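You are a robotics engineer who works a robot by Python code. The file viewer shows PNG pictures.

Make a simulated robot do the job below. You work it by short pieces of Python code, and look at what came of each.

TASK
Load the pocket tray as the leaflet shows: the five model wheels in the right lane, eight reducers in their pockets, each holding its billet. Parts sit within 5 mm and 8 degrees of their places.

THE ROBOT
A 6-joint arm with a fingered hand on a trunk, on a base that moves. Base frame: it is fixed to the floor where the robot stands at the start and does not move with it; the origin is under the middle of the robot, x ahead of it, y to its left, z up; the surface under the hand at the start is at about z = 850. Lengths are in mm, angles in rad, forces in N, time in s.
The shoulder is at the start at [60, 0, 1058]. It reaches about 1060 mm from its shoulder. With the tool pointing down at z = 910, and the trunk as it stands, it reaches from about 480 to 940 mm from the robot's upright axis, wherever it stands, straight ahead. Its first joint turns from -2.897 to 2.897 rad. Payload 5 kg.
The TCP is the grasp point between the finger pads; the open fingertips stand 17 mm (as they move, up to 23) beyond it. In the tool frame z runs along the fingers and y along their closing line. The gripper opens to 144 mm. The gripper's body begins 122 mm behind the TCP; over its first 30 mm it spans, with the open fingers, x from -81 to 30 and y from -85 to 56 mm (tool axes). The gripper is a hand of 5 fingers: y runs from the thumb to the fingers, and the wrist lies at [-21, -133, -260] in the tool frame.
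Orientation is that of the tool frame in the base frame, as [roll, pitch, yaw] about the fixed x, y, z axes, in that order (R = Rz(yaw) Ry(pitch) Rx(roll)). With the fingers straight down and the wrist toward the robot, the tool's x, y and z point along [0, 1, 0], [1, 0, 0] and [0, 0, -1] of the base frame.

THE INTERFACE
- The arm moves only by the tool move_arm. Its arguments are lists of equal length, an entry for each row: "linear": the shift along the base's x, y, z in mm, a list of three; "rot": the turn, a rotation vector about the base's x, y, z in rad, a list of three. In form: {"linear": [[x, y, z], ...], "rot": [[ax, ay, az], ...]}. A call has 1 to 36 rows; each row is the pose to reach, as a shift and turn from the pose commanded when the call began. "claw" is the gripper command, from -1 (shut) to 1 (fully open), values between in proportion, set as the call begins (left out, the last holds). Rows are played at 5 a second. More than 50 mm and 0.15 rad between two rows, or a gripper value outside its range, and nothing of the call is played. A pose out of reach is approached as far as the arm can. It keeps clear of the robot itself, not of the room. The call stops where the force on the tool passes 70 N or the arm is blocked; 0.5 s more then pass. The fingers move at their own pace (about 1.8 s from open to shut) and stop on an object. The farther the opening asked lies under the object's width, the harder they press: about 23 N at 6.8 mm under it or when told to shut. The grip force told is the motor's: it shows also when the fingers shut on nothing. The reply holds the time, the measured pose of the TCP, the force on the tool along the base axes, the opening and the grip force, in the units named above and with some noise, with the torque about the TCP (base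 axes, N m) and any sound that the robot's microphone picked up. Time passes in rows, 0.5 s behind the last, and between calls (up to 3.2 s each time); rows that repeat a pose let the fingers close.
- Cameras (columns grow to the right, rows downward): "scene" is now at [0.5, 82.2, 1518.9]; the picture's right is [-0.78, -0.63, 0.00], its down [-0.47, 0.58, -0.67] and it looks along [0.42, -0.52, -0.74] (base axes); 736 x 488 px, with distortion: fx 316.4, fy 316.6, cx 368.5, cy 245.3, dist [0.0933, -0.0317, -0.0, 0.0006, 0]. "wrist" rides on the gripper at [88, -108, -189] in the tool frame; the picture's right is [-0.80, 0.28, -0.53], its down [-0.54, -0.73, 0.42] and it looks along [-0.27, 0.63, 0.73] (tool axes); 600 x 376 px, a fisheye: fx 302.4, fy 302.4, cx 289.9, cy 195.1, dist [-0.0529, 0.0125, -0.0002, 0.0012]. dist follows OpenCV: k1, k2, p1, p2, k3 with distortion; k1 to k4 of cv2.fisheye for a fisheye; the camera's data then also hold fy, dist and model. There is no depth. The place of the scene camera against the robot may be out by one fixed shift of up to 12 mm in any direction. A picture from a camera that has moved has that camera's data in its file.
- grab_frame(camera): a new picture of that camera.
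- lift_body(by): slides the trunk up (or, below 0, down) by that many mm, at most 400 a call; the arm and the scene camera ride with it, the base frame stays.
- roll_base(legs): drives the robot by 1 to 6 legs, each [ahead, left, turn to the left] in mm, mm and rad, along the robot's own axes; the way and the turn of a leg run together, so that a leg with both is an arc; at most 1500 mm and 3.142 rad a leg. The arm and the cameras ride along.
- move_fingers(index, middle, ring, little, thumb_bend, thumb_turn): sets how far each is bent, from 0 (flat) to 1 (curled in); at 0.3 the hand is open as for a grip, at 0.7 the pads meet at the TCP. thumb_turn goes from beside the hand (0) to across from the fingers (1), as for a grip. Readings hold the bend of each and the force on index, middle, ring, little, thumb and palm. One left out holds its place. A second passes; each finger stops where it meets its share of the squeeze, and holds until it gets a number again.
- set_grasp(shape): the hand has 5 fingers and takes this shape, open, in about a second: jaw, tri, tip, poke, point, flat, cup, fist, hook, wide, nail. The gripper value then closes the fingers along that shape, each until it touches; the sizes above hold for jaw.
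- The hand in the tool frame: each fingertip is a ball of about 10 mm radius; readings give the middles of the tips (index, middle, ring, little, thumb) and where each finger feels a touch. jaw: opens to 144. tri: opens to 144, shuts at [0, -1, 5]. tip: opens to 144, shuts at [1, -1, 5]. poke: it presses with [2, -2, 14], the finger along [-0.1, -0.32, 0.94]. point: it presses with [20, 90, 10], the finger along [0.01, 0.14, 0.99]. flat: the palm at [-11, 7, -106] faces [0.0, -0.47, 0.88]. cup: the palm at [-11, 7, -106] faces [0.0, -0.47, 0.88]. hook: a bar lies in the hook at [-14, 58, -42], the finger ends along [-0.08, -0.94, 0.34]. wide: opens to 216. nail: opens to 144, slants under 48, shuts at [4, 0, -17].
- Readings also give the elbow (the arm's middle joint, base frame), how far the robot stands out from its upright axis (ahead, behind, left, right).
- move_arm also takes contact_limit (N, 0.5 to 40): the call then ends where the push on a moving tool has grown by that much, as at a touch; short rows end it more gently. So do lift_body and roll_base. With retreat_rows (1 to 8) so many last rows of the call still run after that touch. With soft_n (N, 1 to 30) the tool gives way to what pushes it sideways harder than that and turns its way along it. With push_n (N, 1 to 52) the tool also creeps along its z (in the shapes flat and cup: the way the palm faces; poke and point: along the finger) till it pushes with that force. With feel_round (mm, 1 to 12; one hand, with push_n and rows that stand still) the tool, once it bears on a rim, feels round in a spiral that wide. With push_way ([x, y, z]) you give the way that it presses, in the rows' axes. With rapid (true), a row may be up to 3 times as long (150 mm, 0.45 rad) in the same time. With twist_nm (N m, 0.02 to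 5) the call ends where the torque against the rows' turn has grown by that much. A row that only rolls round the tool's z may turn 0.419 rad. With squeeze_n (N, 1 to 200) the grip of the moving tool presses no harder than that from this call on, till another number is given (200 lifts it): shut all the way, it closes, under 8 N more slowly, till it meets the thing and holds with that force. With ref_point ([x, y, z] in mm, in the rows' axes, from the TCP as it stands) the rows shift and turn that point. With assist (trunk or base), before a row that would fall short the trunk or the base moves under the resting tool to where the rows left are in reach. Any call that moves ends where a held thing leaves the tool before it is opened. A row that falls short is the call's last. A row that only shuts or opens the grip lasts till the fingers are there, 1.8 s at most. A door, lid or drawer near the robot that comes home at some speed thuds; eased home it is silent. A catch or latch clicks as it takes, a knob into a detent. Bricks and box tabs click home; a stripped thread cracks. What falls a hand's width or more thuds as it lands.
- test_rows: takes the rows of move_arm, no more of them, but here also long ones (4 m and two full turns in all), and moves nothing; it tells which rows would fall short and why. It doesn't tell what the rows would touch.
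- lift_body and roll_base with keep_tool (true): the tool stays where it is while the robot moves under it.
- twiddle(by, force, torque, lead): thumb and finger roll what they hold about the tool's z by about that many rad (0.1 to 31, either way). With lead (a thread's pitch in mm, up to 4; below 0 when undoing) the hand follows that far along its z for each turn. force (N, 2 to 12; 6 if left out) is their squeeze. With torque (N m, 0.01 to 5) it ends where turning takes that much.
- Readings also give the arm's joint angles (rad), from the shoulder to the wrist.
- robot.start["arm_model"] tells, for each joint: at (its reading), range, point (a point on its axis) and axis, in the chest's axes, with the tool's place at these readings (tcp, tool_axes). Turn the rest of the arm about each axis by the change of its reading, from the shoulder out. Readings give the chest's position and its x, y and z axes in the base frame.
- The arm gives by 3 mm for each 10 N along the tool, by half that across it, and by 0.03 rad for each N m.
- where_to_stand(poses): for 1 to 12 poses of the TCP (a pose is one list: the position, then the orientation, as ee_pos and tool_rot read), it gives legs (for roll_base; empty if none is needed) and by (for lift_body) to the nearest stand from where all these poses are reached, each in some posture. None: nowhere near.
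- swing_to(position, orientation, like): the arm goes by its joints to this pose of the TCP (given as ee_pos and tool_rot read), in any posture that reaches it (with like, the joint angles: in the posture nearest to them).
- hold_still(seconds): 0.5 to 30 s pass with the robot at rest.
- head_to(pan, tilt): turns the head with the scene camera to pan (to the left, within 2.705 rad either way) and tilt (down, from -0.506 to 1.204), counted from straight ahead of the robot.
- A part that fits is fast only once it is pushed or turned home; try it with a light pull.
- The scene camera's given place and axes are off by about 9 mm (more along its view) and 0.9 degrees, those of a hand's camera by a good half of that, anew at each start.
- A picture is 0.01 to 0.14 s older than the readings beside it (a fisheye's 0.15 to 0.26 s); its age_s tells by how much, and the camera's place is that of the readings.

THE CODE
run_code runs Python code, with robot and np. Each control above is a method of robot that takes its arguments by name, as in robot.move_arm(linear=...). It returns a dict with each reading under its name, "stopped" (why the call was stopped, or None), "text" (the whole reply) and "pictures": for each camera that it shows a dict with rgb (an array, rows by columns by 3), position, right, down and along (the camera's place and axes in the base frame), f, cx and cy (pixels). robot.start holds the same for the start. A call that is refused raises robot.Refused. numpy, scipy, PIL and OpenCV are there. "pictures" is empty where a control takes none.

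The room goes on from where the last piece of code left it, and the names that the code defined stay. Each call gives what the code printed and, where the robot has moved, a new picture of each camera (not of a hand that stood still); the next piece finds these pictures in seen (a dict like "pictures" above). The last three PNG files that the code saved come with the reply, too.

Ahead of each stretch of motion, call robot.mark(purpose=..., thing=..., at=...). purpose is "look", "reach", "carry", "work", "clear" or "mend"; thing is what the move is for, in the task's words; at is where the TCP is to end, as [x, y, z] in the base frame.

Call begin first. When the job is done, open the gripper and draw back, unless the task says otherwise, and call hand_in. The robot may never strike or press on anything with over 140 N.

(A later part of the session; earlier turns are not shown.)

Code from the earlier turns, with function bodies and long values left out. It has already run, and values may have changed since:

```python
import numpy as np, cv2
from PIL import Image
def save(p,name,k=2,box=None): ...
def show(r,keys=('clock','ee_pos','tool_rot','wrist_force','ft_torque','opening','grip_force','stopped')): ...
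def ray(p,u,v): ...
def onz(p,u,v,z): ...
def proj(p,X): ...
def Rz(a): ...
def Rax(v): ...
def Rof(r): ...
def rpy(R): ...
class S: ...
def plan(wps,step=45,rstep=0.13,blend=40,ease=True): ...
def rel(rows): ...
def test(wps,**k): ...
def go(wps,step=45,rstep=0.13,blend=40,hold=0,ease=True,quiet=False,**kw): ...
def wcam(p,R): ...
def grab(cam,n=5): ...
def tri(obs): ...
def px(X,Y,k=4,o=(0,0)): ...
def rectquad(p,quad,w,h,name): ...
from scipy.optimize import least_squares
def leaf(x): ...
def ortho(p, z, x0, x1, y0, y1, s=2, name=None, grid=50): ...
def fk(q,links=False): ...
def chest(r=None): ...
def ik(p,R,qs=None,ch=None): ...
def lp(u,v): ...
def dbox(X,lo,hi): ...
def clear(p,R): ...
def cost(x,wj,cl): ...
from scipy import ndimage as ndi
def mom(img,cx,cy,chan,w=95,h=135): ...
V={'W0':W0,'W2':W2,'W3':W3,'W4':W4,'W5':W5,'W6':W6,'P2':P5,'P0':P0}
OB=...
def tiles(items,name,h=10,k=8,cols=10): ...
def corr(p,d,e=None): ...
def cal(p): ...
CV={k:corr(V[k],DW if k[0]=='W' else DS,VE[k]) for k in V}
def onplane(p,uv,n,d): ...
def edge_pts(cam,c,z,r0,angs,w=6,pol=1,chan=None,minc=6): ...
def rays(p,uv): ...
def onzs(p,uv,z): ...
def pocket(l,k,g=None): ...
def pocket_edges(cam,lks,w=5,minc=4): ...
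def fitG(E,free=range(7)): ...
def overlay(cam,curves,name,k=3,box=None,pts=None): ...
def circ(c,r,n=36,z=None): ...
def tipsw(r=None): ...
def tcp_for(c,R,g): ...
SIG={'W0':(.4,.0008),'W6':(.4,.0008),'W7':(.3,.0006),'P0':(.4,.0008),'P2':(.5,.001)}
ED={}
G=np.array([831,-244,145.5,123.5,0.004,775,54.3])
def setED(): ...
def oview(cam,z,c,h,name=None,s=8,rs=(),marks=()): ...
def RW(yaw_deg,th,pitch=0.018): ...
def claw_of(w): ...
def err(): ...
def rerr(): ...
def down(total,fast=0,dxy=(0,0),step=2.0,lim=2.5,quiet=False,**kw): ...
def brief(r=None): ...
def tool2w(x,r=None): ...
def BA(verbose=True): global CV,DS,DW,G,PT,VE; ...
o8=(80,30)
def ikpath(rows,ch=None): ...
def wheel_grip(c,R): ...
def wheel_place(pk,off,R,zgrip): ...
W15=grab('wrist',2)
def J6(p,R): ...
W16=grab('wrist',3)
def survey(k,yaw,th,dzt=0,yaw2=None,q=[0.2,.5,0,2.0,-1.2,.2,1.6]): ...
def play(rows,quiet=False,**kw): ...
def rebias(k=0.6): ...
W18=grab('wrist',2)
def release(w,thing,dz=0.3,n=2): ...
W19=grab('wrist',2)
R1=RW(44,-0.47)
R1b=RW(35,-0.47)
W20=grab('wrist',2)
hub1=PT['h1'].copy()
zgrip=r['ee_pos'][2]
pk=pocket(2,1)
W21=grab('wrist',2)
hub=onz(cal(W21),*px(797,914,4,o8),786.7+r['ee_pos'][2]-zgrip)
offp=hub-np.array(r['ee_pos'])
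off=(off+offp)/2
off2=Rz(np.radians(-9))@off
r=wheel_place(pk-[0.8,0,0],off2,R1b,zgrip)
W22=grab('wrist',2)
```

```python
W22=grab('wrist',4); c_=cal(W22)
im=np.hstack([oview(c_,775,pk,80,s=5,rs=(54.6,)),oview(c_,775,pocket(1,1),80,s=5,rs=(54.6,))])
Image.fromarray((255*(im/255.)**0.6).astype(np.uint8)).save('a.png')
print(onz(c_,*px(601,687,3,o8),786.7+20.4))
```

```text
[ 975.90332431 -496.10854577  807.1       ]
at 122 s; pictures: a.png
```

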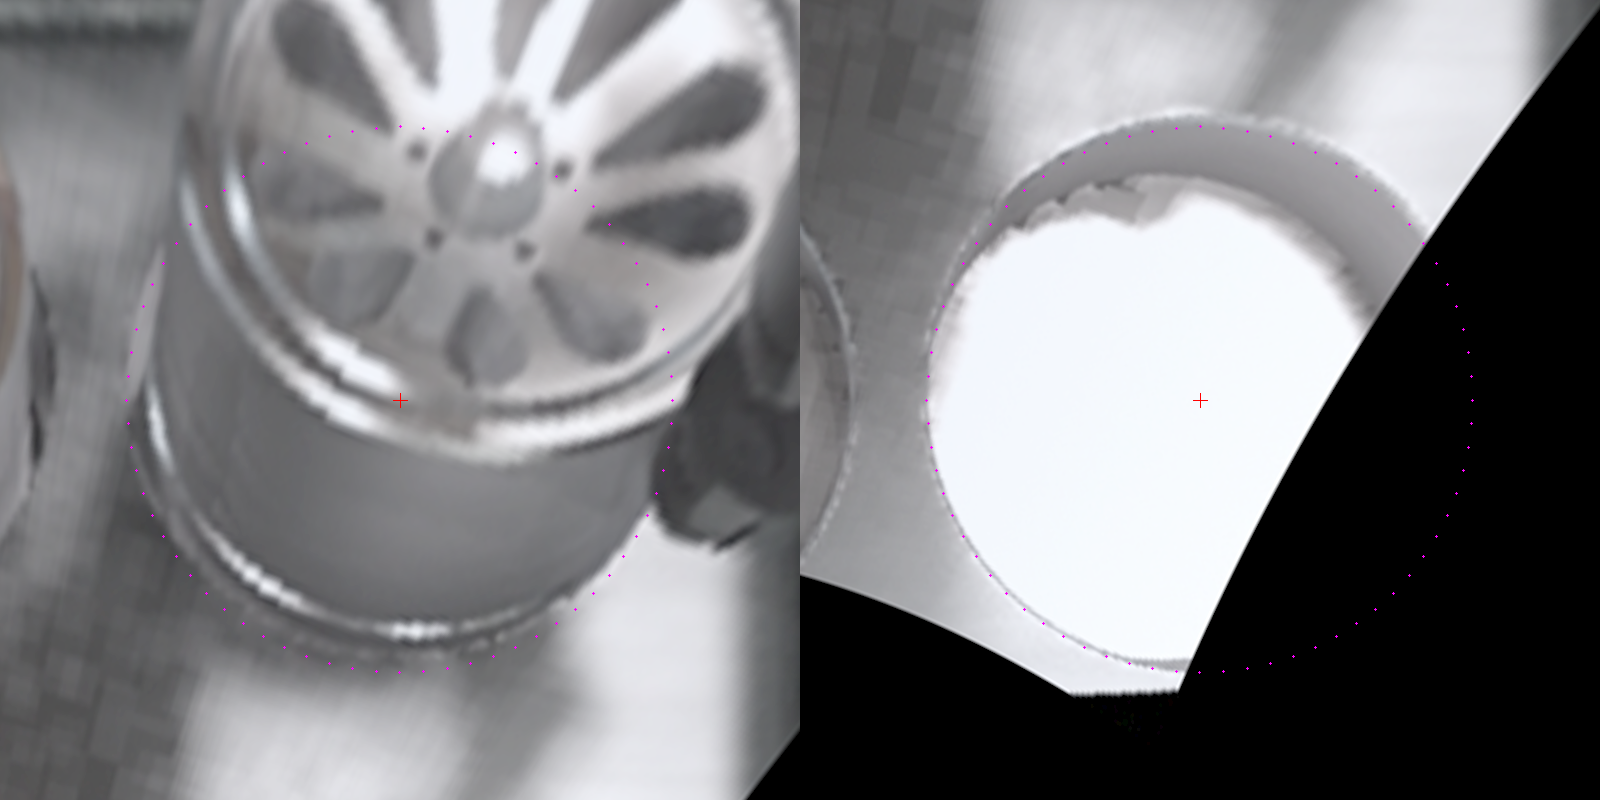

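```python
d=np.array([2.0,1.8,0])
rows=[(S.p+d*.5+[0,0,1.2],S.R),(S.p+d+[0,0,1.0],S.R)]+[(S.p+d+[0,0,-z],S.R) for z in (1,4,8,12,16,18,20,22,24,26)]
r=play(rows,contact_limit=4); print('height over grip',r['ee_pos'][2]-zgrip,r['touch'])
W23=grab('wrist',2)
overlay(cal(W23),[circ(pk,51,z=790),circ(pk,G[6])],'a.png',k=3,box=(80,30,420,376))
```

```text
touch in row 6 of 12
t 123.8 ee [971.6, -491.6, 810.8] err [-0.9 -0.   0. ] [-4.  4.  0.] F [1.0, -1.2, -3.7] T [-0.03, 0.12, -0.03] open 95.3 ff [16.9, 0.1, 0.0, 0.0, 17.2, 0.1] {}
height over grip 17.59999999999991 [[0.8, 50.7, 5.2], None, None, None, [0.4, -49.7, 4.0]]
at 124 s; pictures: scene, wrist, a.png
```

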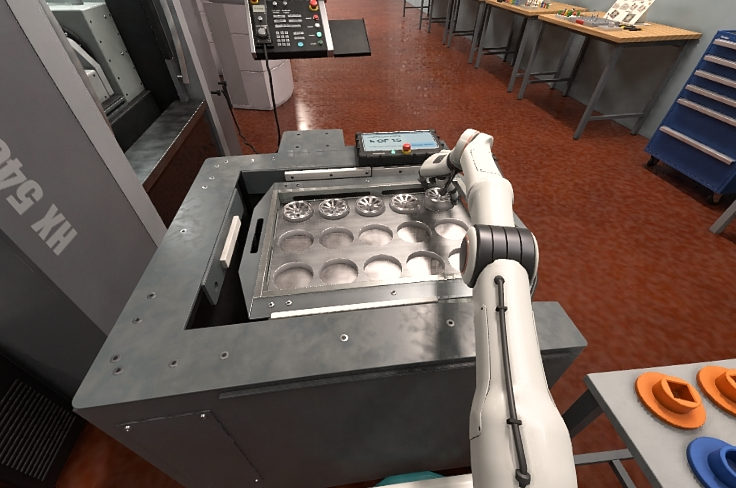

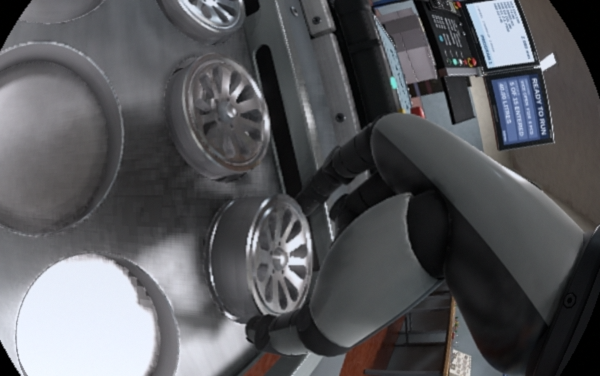

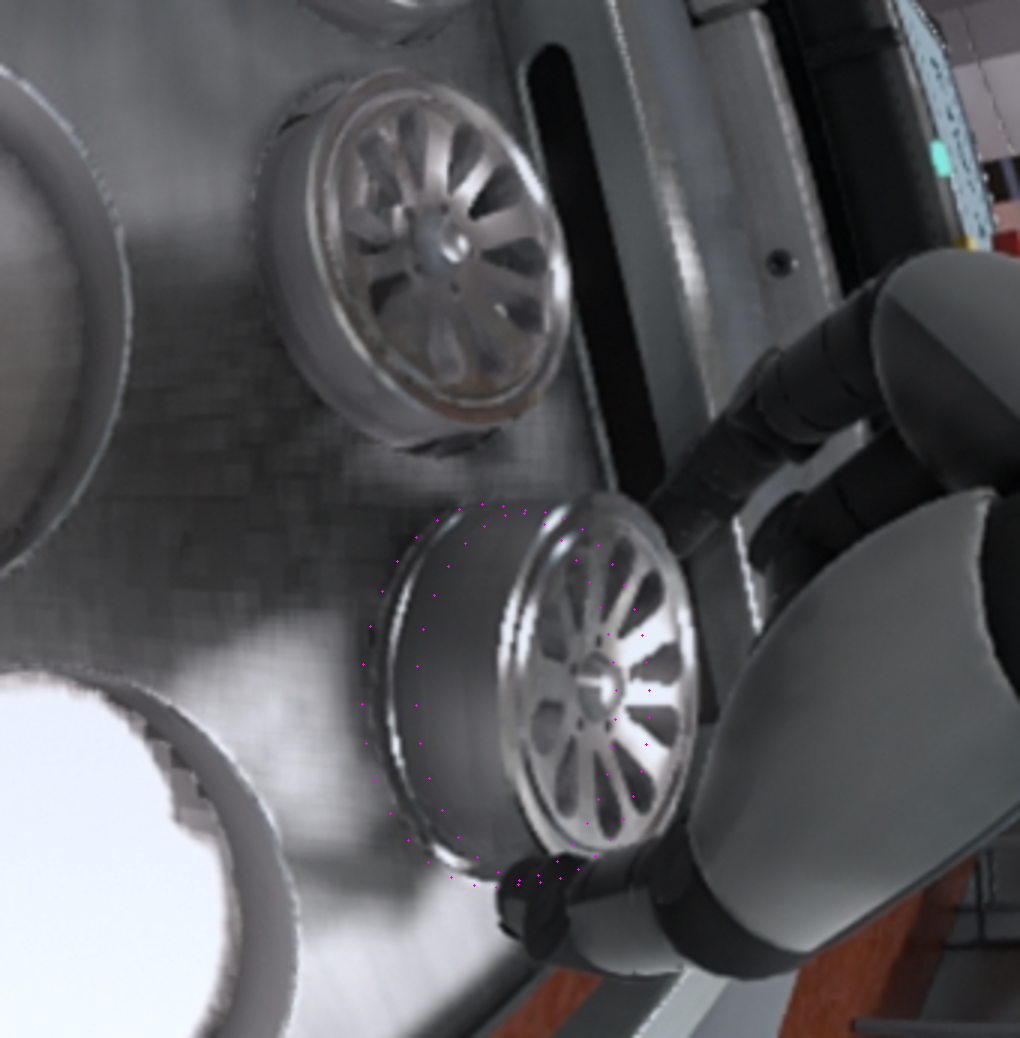

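```python
W23=grab('wrist',4); c_=cal(W23)
im=np.array(Image.fromarray(W23['rgb']).crop((180,170,340,345)).resize((160*8,175*8),Image.BICUBIC))
im=(255*(im/255.)**0.6).astype(np.uint8)
for x in range(0,1280,100): cv2.line(im,(x,0),(x,10),(255,0,0)); cv2.putText(im,str(x),(x,22),0,.4,(255,0,0))
for y in range(0,1400,100): cv2.line(im,(0,y),(10,y),(255,0,0)); cv2.putText(im,str(y),(12,y),0,.4,(255,0,0))
Image.fromarray(im).save('a.png')
```

```text
at 124 s; pictures: a.png
```

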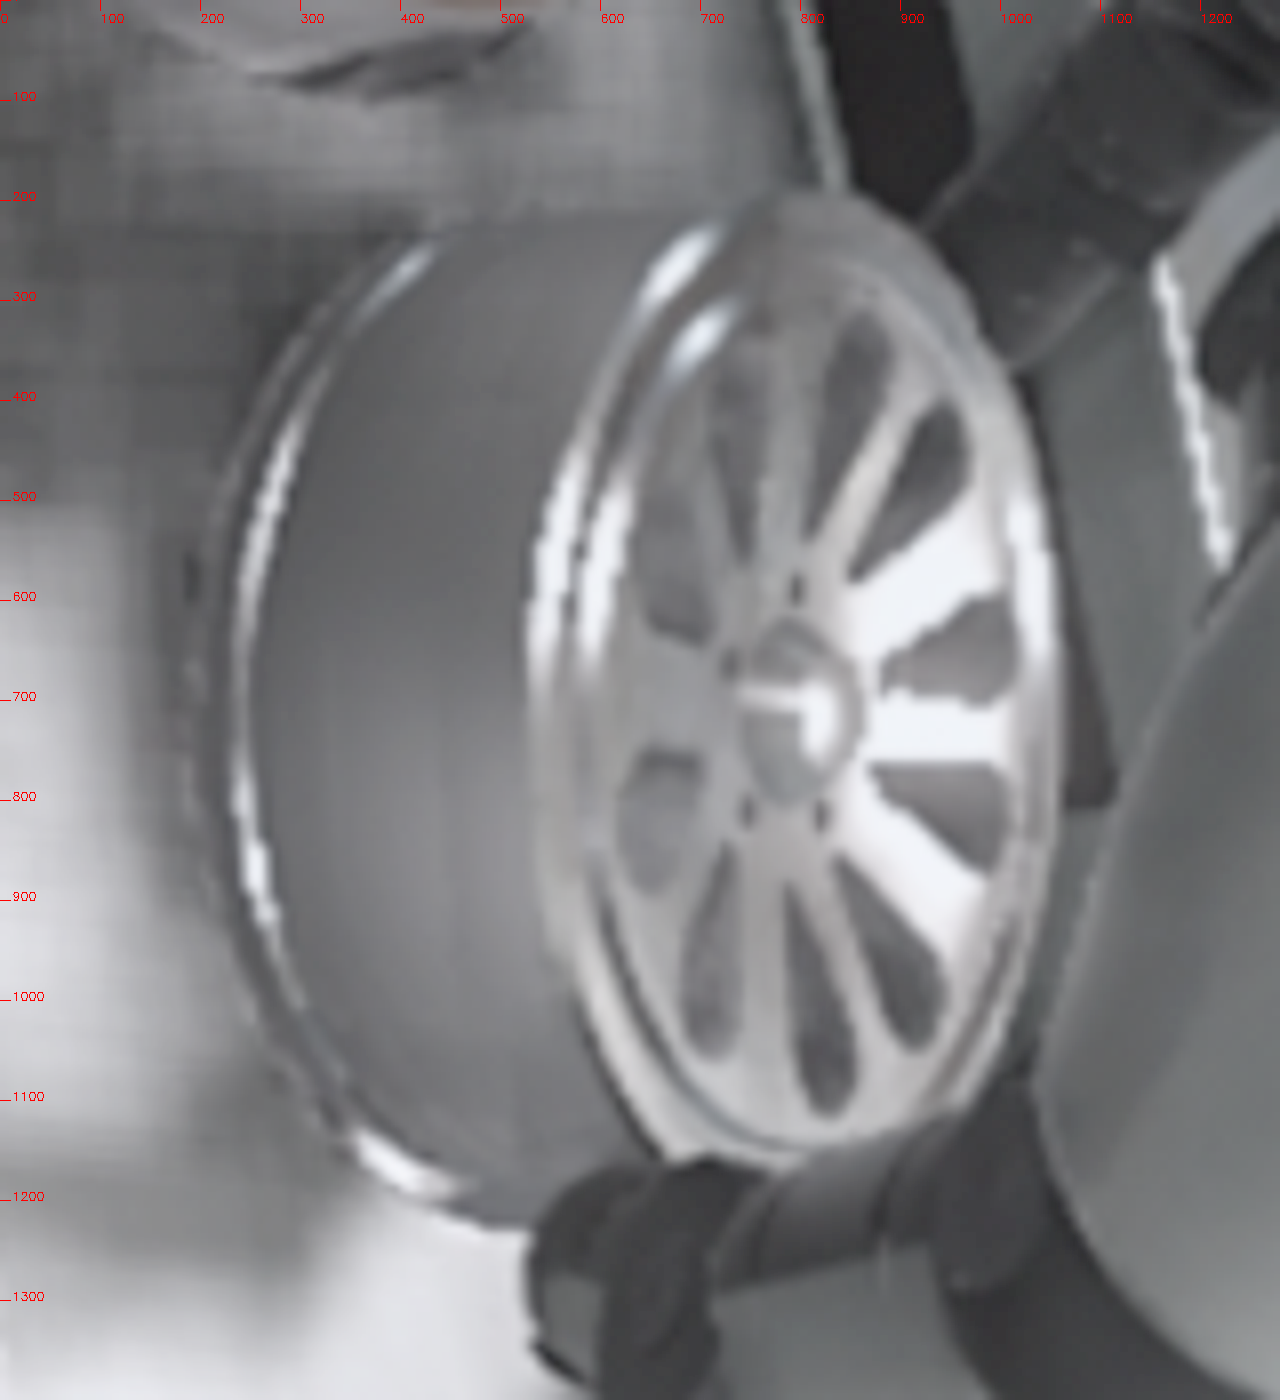

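```python
ob=(180,170)
top=[px(*u,8,ob) for u in [(810,187),(900,218),(980,330),(1040,480),(1064,650),(1055,850),(1010,1030),(700,225),(620,340),(555,490),(527,650),(535,850),(575,1020),(650,1140)]]
bot=[px(*u,8,ob) for u in [(420,245),(330,355),(262,490),(232,650),(233,800),(262,940),(310,1070),(370,1170),(470,1222)]]
rim=[px(*u,8,ob) for u in [(330,295),(265,390),(212,520),(192,680),(205,860),(245,1000),(290,1085)]]
def axes(a,b): 
    n=np.array([a,b,1.]); n/=np.linalg.norm(n); return n
def rres(cam,uv,c,n,rad):
    d=rays(cam,uv); o=cam['position']; X=o+d*(((c-o)@n)/(d@n))[:,None]; return np.linalg.norm(X-c,axis=1)-rad
f=least_squares(lambda x:np.r_[rres(c_,top,x[:3],axes(*x[3:5]),x[6]),rres(c_,bot,x[:3]-x[5]*axes(*x[3:5]),axes(*x[3:5]),x[6]),(x[6]-50.5)*3],[974,-494,807,0,0,36,50.5]); print(f.x.round(3),np.abs(f.fun).max())
cb=f.x[:3]-f.x[5]*axes(*f.x[3:5]); print('bottom centre',cb,'tilt deg',np.degrees(np.hypot(*f.x[3:5])))
f2=least_squares(lambda x:rres(c_,rim,np.r_[x,775],np.array([0,0,1.]),54.8),pk[:2]); print('pocket',f2.x,f2.fun.round(1),pk)
```

```text
[ 966.442 -490.387  817.042    0.071   -0.061   30.957   50.465] 2.3305690559427745
bottom centre [ 964.24523156 -488.49578494  786.22168563] tilt deg 5.387879066319489
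pocket [ 976.82683159 -493.93878609] [ 0.4 -0.   0.1 -0.5 -0.4  0.2  0.5] [ 973.54190401 -494.43747726  774.96064325]
at 124 s; pictures: none, as the robot has not moved
```

```python
d=np.array([4.2,-1.9,0])
rows=[(S.p+d*.5+[0,0,1.0],S.R),(S.p+d+[0,0,0.8],S.R),(S.p+d+[0,0,0],S.R)]+[(S.p+d+[0,0,-z],S.R) for z in (2,5,8,11,13,15,17,19,21,23)]
r=play(rows,contact_limit=5); print('height over grip',r['ee_pos'][2]-zgrip,r['touch'])
W24=grab('wrist',2)
overlay(cal(W24),[circ(pk,51,z=790),circ(pk,G[6])],'a.png',k=3,box=(80,30,420,376))
```

```text
touch in row 13 of 13
t 127.1 ee [975.2, -493.6, 792.1] err [-1.5 -0.1  0. ] [-3. -1.  1.] F [0.1, -0.1, -3.0] T [-0.01, -0.01, -0.04] open 95.3 ff [17.1, 0.0, 0.0, 0.0, 16.9, 0.0] {}
height over grip -1.1000000000000227 [[1.2, 50.6, 4.8], None, None, None, [0.1, -51.0, 3.3]]
at 127 s; pictures: scene, wrist, a.png
```

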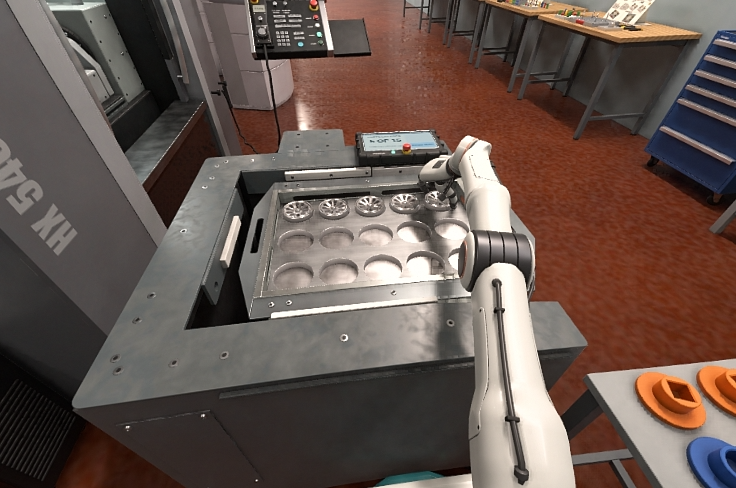

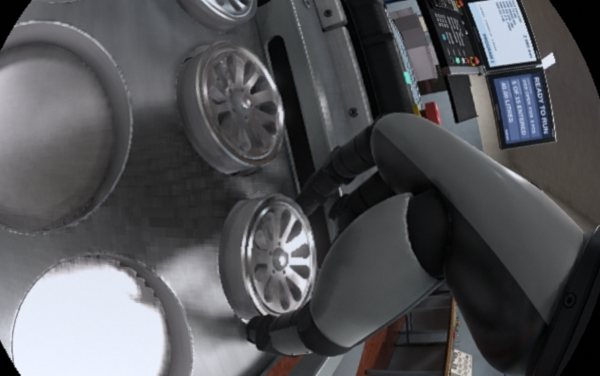

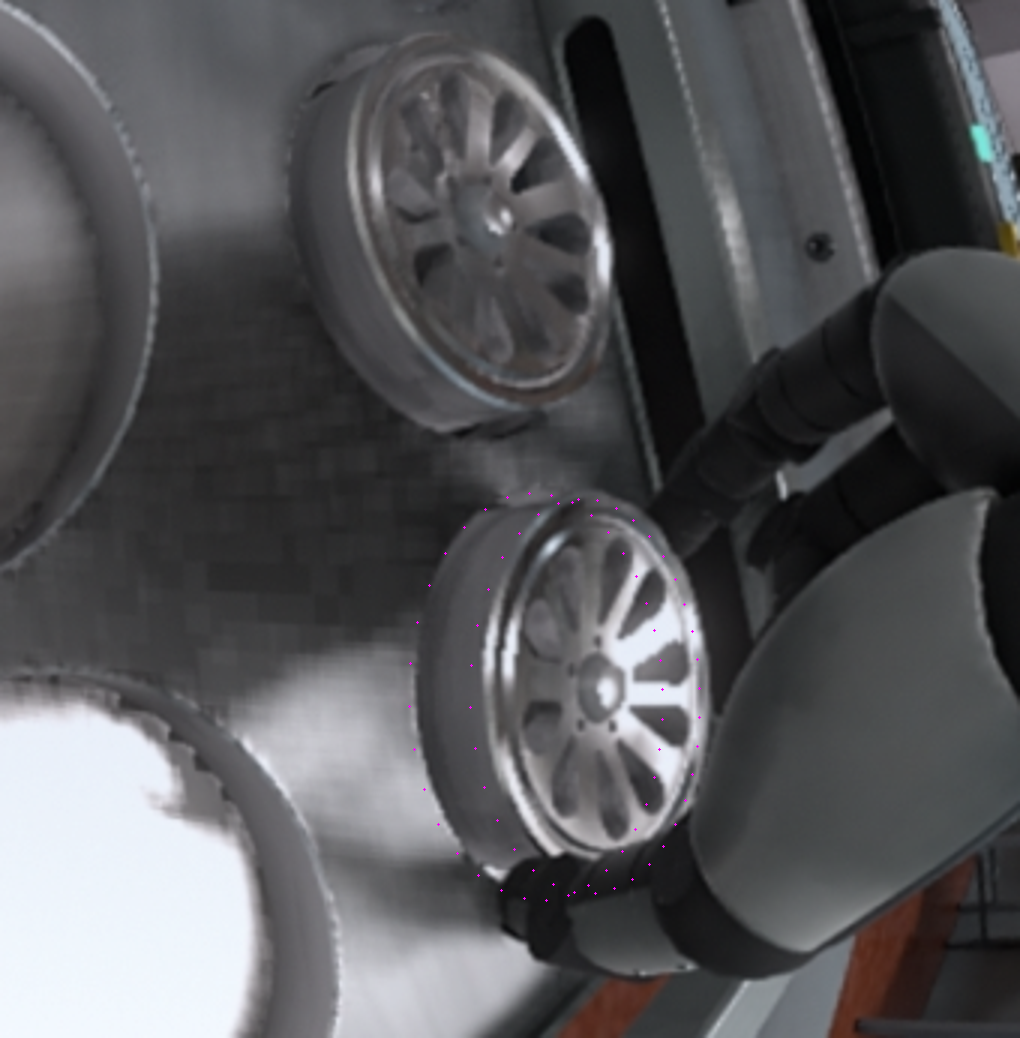

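```python
release(106,"model wheel",dz=0.8)
def RV(yaw_deg,pitch=0.): return RW(yaw_deg,0,pitch)
O1=np.array([283,-735,807.])
robot.mark(purpose="reach",thing="orange reducer",at=[283,-735,800])
rows=plan([(S.p+[0,0,70],S.R),([760,-520,930],RW(10,-0.25)),([480,-680,945],RV(-35)),([283,-735,925],RV(-50)),([283,-735,865],RV(-50))],step=45,blend=60); ikpath(rows); print(len(rows))
r=play(rows)
r=robot.set_grasp(shape='tri'); S.last=r; brief(); print(r['fingertips'],r['joint angles'])
W25=grab('wrist',4); P25=grab('scene',3)
im=np.hstack([oview(cal(W25),807,O1,70,s=5.5,rs=(29,)),oview(CV['W3'],807,O1,70,s=5.5,rs=(29,))]); Image.fromarray(im).save('a.png')
overlay(cal(P25),[circ(pocket(2,k),50,z=790) for k in range(1,6)],'b.png',k=6,box=(260,170,500,300))
```

```text
t 128.8 ee [976.1, -493.3, 793.5] err [-0.6  0.2  0.6] [-3. -0. -0.] F [0.1, 0.2, -0.3] T [0.0, 0.02, -0.01] open 109.0 ff [0.1, 0.0, 0.0, 0.1, 0.1, 0.0] {}
ik err 0.0 max step [0.09 0.17 0.   0.25 0.09 0.09 0.1 ] min [ 0.27 -0.13  0.    0.37  0.12  0.51 -1.45] max [ 1.29  1.26  0.    2.23  0.49  0.92 -0.64]
22
t 134.3 ee [283.8, -735.8, 863.9] err [ 0.8 -0.8 -1.1] [-3.  5. -2.] F [-0.3, -0.7, -0.7] T [0.01, -0.07, 0.0] open 106.2 ff [0.0, 0.1, 0.0, 0.0, 0.0, 0.0] {}
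t 135.2 ee [283.7, -735.9, 863.9] err [ 0.7 -0.9 -1.1] [-3.  5. -2.] F [0.0, 0.7, 0.4] T [-0.02, -0.01, 0.01] open 138.8 ff [0.0, 0.1, 0.0, 0.1, 0.0, 0.1] {}
[[12.3, 79.0, 5.5], [-12.4, 73.8, 5.6], [-35.1, -9.7, -78.0], [-51.4, -12.3, -87.4], [0.8, -82.2, 3.0]] [1.281, -0.056, 0.0, 2.232, 0.482, 0.496, -1.028]
at 135 s; pictures: scene, wrist, a.png, b.png
```

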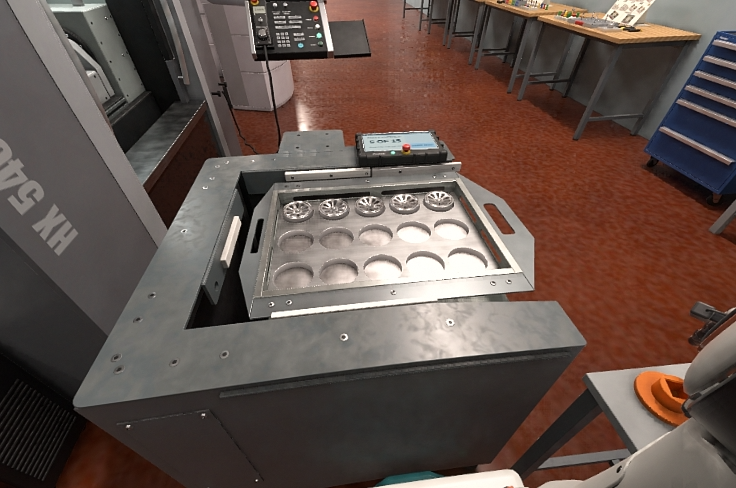

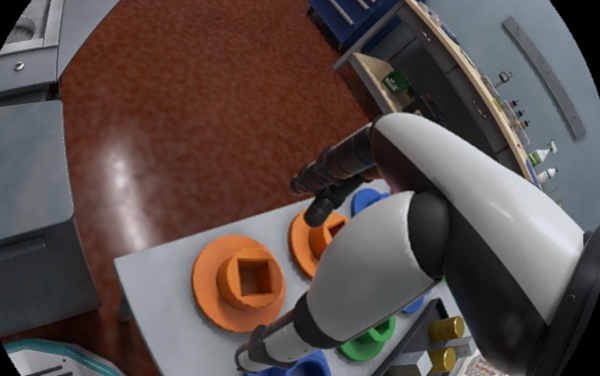

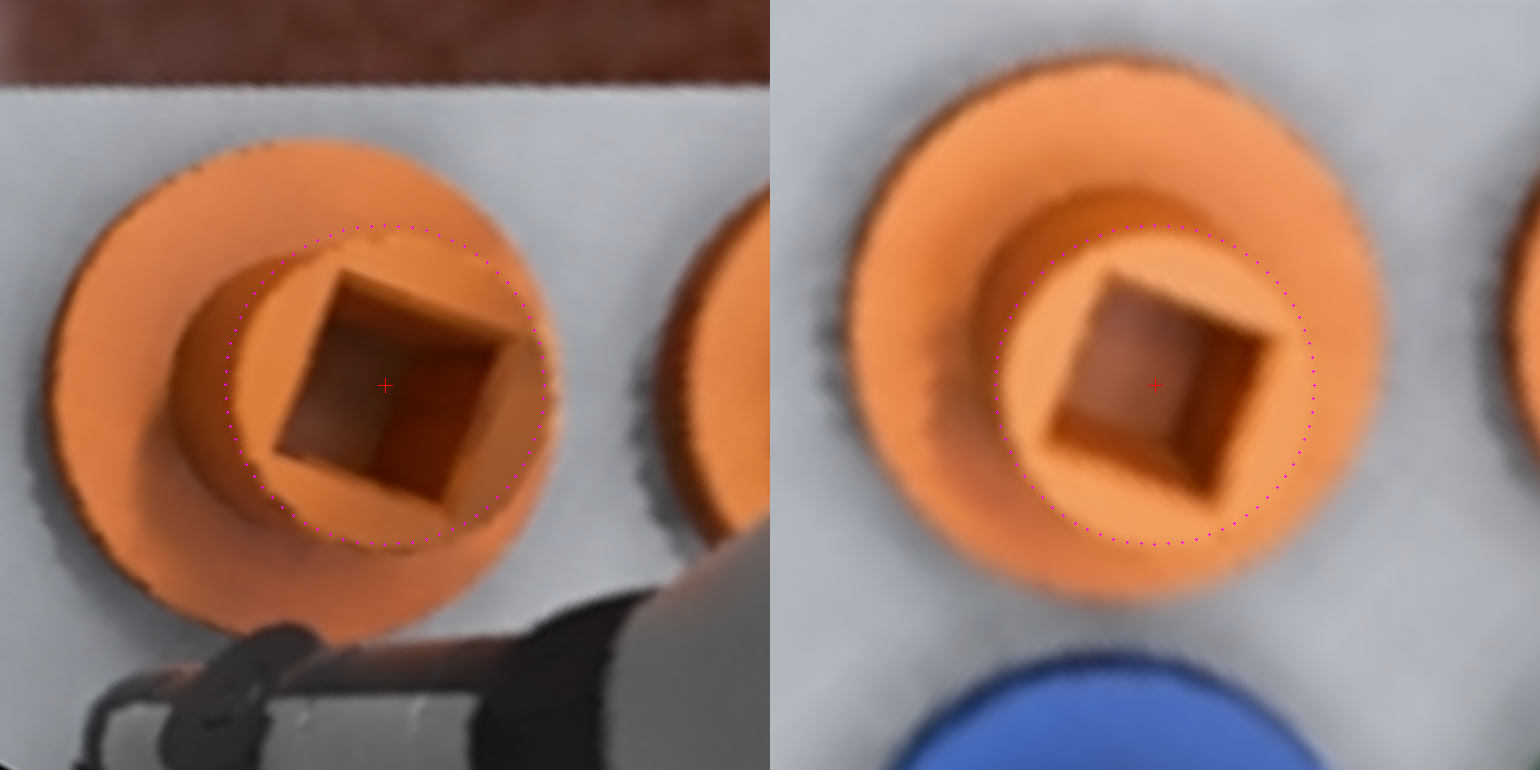

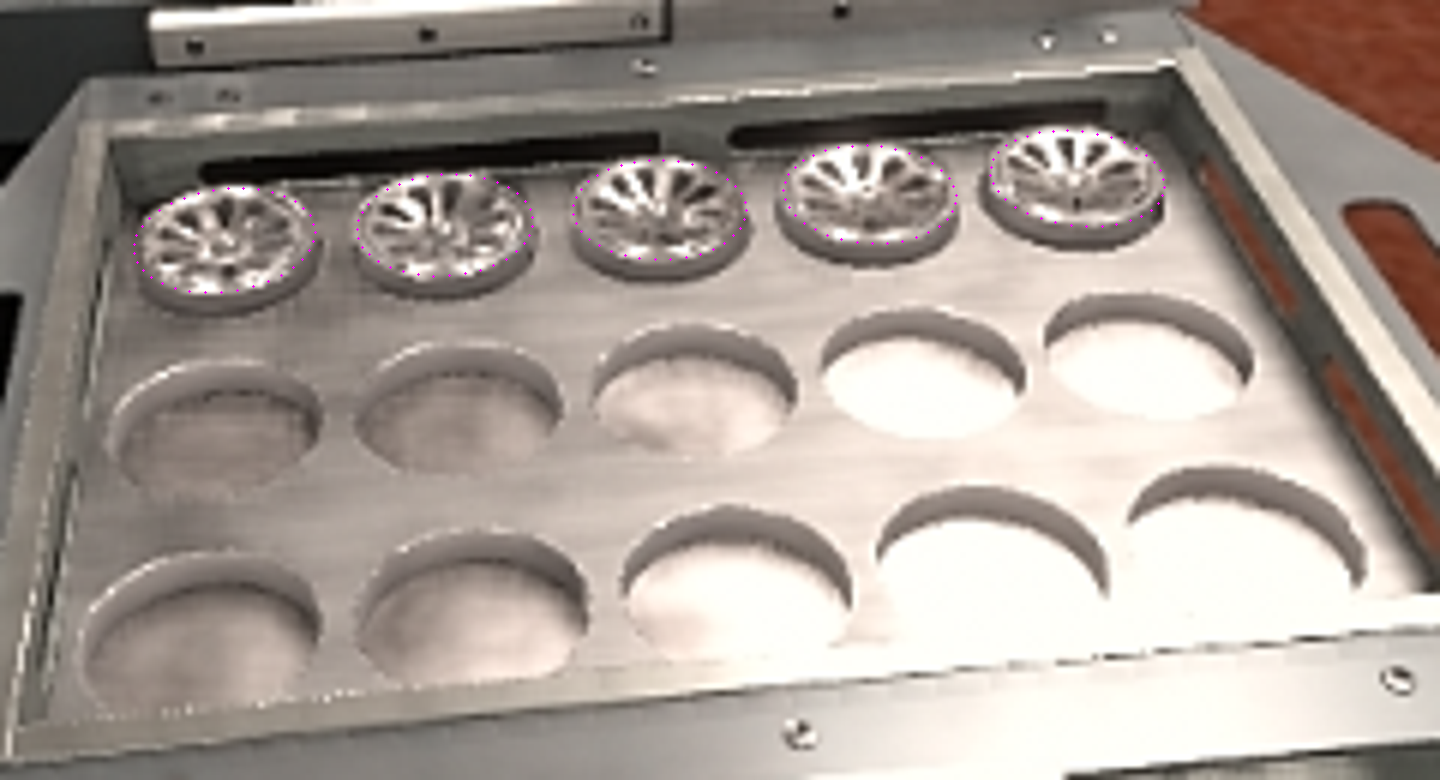

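```python
def poly_pts(n,af,m=7,trim=0.72):
    P=[];N=[]; side=af*np.tan(np.pi/n)
    for i in range(n):
        a=2*np.pi*i/n; nn=np.array([np.cos(a),np.sin(a)]); tt=np.array([-nn[1],nn[0]])
        for u in np.linspace(-trim,trim,m): P.append(nn*af/2+tt*u*side/2); N.append(nn)
    return np.array(P),np.array(N)
def circ_pts(r,m=48):
    a=np.arange(m)*2*np.pi/m; N=np.stack([np.cos(a),np.sin(a)],1); return N*r,N
def rot2(a): return np.array([[np.cos(a),-np.sin(a)],[np.sin(a),np.cos(a)]])
HM=np.zeros((376,600),np.uint8); cv2.fillPoly(HM,[np.int32([[370,115],[400,105],[600,220],[600,376],[330,376],[303,320],[303,290],[320,255],[345,222],[372,180]])],1)
def find_edges(cam,c,yaw,P,N,dz,w,pol=0,mask=None,minc=3.,Rb=None):
    """returns edge pixels for model points; pol +1: brighter outside, -1: brighter inside, 0: colour gradient"""
    if 'spl' not in cam: cam['spl']=[ndi.spline_filter(cam['rgb'][...,k].astype(float),3) for k in range(3)]
    t=np.arange(-w,w+.01,0.2); M=Rz(yaw) if Rb is None else Rb@Rz(yaw)
    L=np.concatenate([P[:,None]+N[:,None]*t[None,:,None],np.full((len(P),len(t),1),dz)],2); X=L@M.T+c
    uv=proj(cam,X.reshape(-1,3)).reshape(len(P),len(t),2)
    v=np.stack([ndi.map_coordinates(s_,[uv[...,1],uv[...,0]],order=3,prefilter=False,mode='nearest') for s_ in cam['spl']],-1)
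    d=np.gradient(v,0.2,axis=1); lum=d@np.array([.3,.59,.11])
    g=np.linalg.norm(d,axis=2)/1.7 if pol==0 else lum*pol
    i=g.argmax(1); ar=np.arange(len(P)); e=uv[ar,i]; ok=(i>0)&(i<len(t)-1)&(g[ar,i]>minc)
    H,Wd=cam['rgb'].shape[:2]; ok&=(uv[...,0].min(1)>2)&(uv[...,1].min(1)>2)&(uv[...,0].max(1)<Wd-3)&(uv[...,1].max(1)<H-3)
    if mask is not None:
        ui=np.clip(uv.round().astype(int),0,[Wd-1,H-1]); ok&=~(mask[ui[...,1],ui[...,0]].any(1))
    return ok,e
def handmask(cam,r=None,grow=0):
    """hand silhouette: fixed palm part plus thumb and fingers drawn from the tip readings"""
    m=HM.copy(); tp=np.array(cam['tips']); X=tp@cam['R'].T+cam['ee']; uv=proj(cam,X)
    th=uv[4]; cv2.line(m,tuple(np.int32(th)),(318,325),1,int(44+grow)); 
    for j in (0,1): cv2.line(m,tuple(np.int32(uv[j])),(int(345+8*j),int(175+20*j)),1,int(26+grow))
    return m>0
def look(n=3):
    p=grab('wrist',n); p['tips']=S.last['fingertips']; c=cal(p); c['raw']=p; c['mask']=handmask(c); return c
RB,RF,HF=28.7,52.5,32.
SOCK={'sq':(4,35.0),'hex':(6,36.5),'rd':(0,45.)}
def red_model(kind):
    n,af=SOCK[kind]
    return [(*circ_pts(RF,60),-HF,0),(*circ_pts(RB,40),0,0),(*(poly_pts(n,af) if n else circ_pts(af/2,32)),0,1)]
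def fit(cams,model,c,yaw=0,free='xya',ws=(4,2.5,1.6),scale=False,draw=None,h=70,Rb=None,minc=3.):
    c=np.array(c,float); grow=np.zeros(len(model)); tilt=np.zeros(2)
    for w in ws:
        obs=[]
        Rt_=Rax([tilt[0],tilt[1],0])
        for cam in cams:
            for j,(P,N,dz,pol) in enumerate(model):
                ok,e=find_edges(cam,c,yaw,P+N*grow[j],N,dz,w,pol,cam.get('mask'),minc,Rt_)
                if ok.any(): obs.append((cam,j,P[ok],N[ok],dz,rays(cam,e[ok]),e[ok]))
        def un(x):
            cc=c.copy(); a=yaw; i=0; tl=tilt.copy()
            for k,ch in enumerate('xyz'):
                if ch in free: cc[k]+=x[i]; i+=1
            if 'a' in free: a=a+x[i]; i+=1
            if 't' in free: tl=tl+x[i:i+2]; i+=2
            return cc,a,tl,(grow+x[i:] if scale else grow)
        def res(x):
            cc,a,tl,gr=un(x); M=Rax([tl[0],tl[1],0])@Rz(a); out=[]
            for cam,j,P,N,dz,d,_ in obs:
                o=M.T@(cam['position']-cc); dl=d@M; X=o+dl*((dz-o[2])/dl[:,2:]); out.append(((X[:,:2]-P)*N).sum(1)-gr[j])
            return np.concatenate(out+[x*1e-2])
        nx=len(free)+('t' in free)+(len(model) if scale else 0)
        f=least_squares(res,np.zeros(nx),loss='cauchy',f_scale=0.4); c,yaw,tilt,grow=un(f.x)
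    print('fit',c.round(1),'yaw',round(np.degrees(yaw),1),'n',len(f.fun)-nx,'mad',np.median(np.abs(f.fun)).round(2),('grow',grow.round(2)) if scale else '',('tilt',np.degrees(tilt).round(1)) if 't' in free else '')
    if draw:
        T=[]
        for cam in cams:
            M=Rax([tilt[0],tilt[1],0])@Rz(yaw); Xs=[np.c_[P+N*grow[j],np.full(len(P),dz)]@M.T+c for j,(P,N,dz,pol) in enumerate(model)]
            uv=proj(cam,np.vstack(Xs)); m=(uv.min(0)+uv.max(0))/2; hh=(uv.max(0)-uv.min(0)).max()/2+10; k=350/hh
            g=(np.arange(700)+0.5)/k-hh; mx,my=np.meshgrid(m[0]+g,m[1]+g); t=cv2.remap(cam['rgb'],mx.astype(np.float32),my.astype(np.float32),cv2.INTER_CUBIC); t=(255*(t/255.)**0.75).astype(np.uint8)
            for u in uv: cv2.circle(t,tuple(np.int32(np.round((u-m+hh)*k-.5))),1,(255,0,255),-1)
            for o_ in obs:
                if o_[0] is cam:
                    for u in o_[6]: cv2.circle(t,tuple(np.int32(np.round((u-m+hh)*k-.5))),2,(0,255,255),1)
            T.append(t)
        Image.fromarray(np.hstack(T)).save(draw)
    fit.tilt=tilt; fit.grow=grow
    return c,yaw
c25=look(4); c3=dict(CV['W3'])
cO1,aO1=fit([c25,c3],red_model('sq'),[282,-736.5,806.5],np.radians(-21),free='xyza',scale=True,draw='a.png')
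for hf in (30,32,34):
    HF=hf; fit([c25,c3],red_model('sq'),[282,-736.5,806.5],np.radians(-21),free='xyza',scale=True)
```

```text
fit [ 281.8 -736.5  807.1] yaw -22.2 n 221 mad 0.34 ('grow', array([-0.88, -0.08, -1.1 ])) 
fit [ 281.8 -736.2  806.3] yaw -20.7 n 225 mad 0.22 ('grow', array([-1.01, -0.31, -1.43])) 
fit [ 281.8 -736.5  807.1] yaw -22.2 n 221 mad 0.34 ('grow', array([-0.88, -0.08, -1.1 ])) 
fit [ 281.6 -736.3  809.3] yaw -21.2 n 204 mad 0.32 ('grow', array([-0.87, -0.52, -0.07]))
at 135 s; pictures: a.png
```

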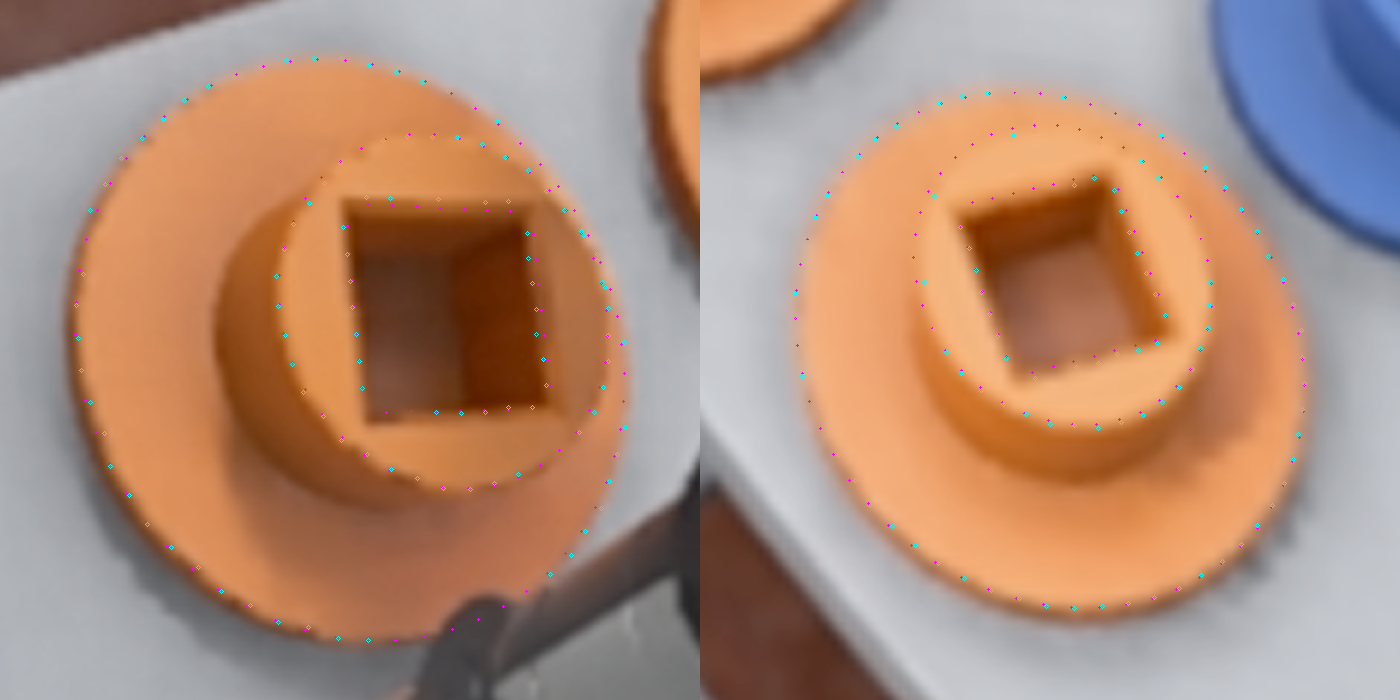

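```python
RB,RF,HF=28.4,51.7,30.; SOCK['sq']=(4,32.3); ZT=806.3
cO1,aO1=fit([c25],red_model('sq'),[282,-736.5,ZT],np.radians(-21))
gr=np.array([0,0.3,8.]); Rp=RV(-50)
pg=tcp_for([cO1[0],cO1[1],ZT-12],Rp,gr)
rebias(0.5)
robot.mark(purpose="reach",thing="orange reducer",at=pg.round().tolist())
r=go([(pg+[0,0,25],Rp)],step=12,claw=claw_of(76)); print(r['fingertips'],r['joint angles'])
```

```text
fit [ 281.6 -736.4  806.3] yaw -20.5 n 104 mad 0.3  
t 136.7 ee [281.2, -735.2, 828.9] err [-0.2  1.   1.6] [-2.  3.  7.] F [0.3, -0.1, -0.3] T [0.0, 0.0, 0.05] open 77.0 ff [0.0, 0.1, 0.1, 0.0, 0.0, 0.1] {}
[[11.8, 47.6, 6.0], [-12.6, 48.2, 5.8], [-35.3, -10.4, -79.2], [-52.1, -12.4, -88.9], [-0.7, -49.3, 3.5]] [1.292, 0.003, 0.0, 2.264, 0.651, 0.428, -1.187]
at 137 s; pictures: scene, wrist
```

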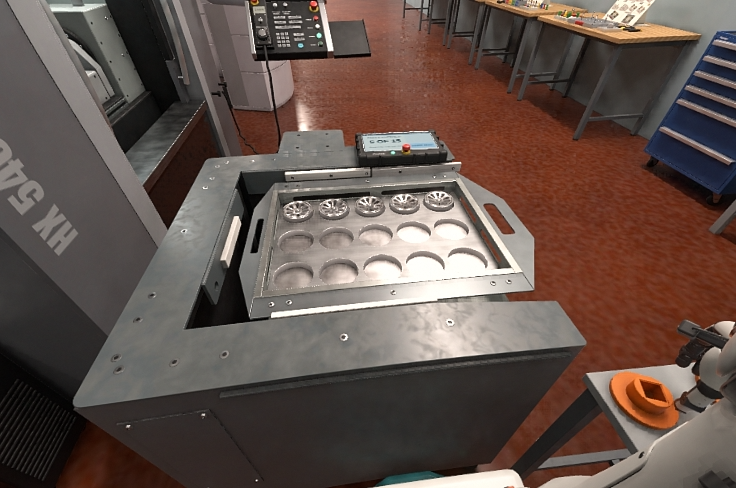

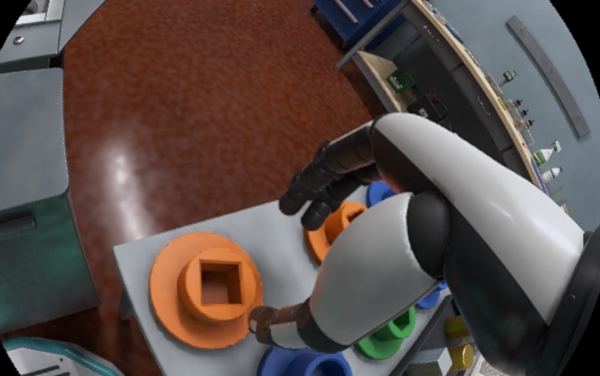

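```python
c26=look(4); P26=grab('scene',4)
print(S.last['text'])
print(onz(c26,221,283,806.3),proj(c26,cO1),onz(c26,113,246,758),onz(c25,114,259,758))
overlay(c26,[circ(cO1,RB),circ(cO1-[0,0,30],RF),tipsw()],'a.png',k=4,box=(90,150,480,376))
a=np.hstack([np.array(Image.fromarray(p['rgb']).crop((570,310,736,450)).resize((166*5,140*5),Image.BICUBIC)) for p in (P25,P26)]); Image.fromarray(a).save('b.png')
```

```text
clock: 136.7
ee_pos: [281.2, -735.2, 828.9]
tool_rot: [-3.141, 0.004, 0.705]
wrist_force: [0.3, -0.1, -0.3]
ft_torque: [0.0, 0.0, 0.05]
opening: 77.0
grip_force: 0.1
shape: tri
bend: [0.49, 0.49, 0.95, 0.96, 0.48, 1.0]
finger forces: [0.0, 0.1, 0.1, 0.0, 0.0, 0.1]
fingertips: [[11.8, 47.6, 6.0], [-12.6, 48.2, 5.8], [-35.3, -10.4, -79.2], [-52.1, -12.4, -88.9], [-0.7, -49.3, 3.5]]
joint angles: [1.292, 0.003, 0.0, 2.264, 0.651, 0.428, -1.187]
elbow: [85.9, -321.8, 1323.3]
joints allow a turn about the tool's z of: [0.0, -1.745]
trunk travel left (down, up): [-379.0, 211.0]
robot x, y, heading: [14.4, -281.1, -0.006]
stands out: [339.0, 319.0, 319.0, 542.0]
chest position: [16.1, -281.4, 970.0]
chest axes: [[1.0, -0.0046, 0.0001], [0.0046, 1.0, 0.0007], [-0.0001, -0.0007, 1.0]]
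head pan, tilt: [-0.099, 0.749]
[ 283.25766933 -687.24557034  806.3       ] [[271.97178308 263.99748465]] [ 345.72115801 -623.26589344  758.        ] [ 347.04655419 -624.05260441  758.        ]
at 137 s; pictures: a.png, b.png
```

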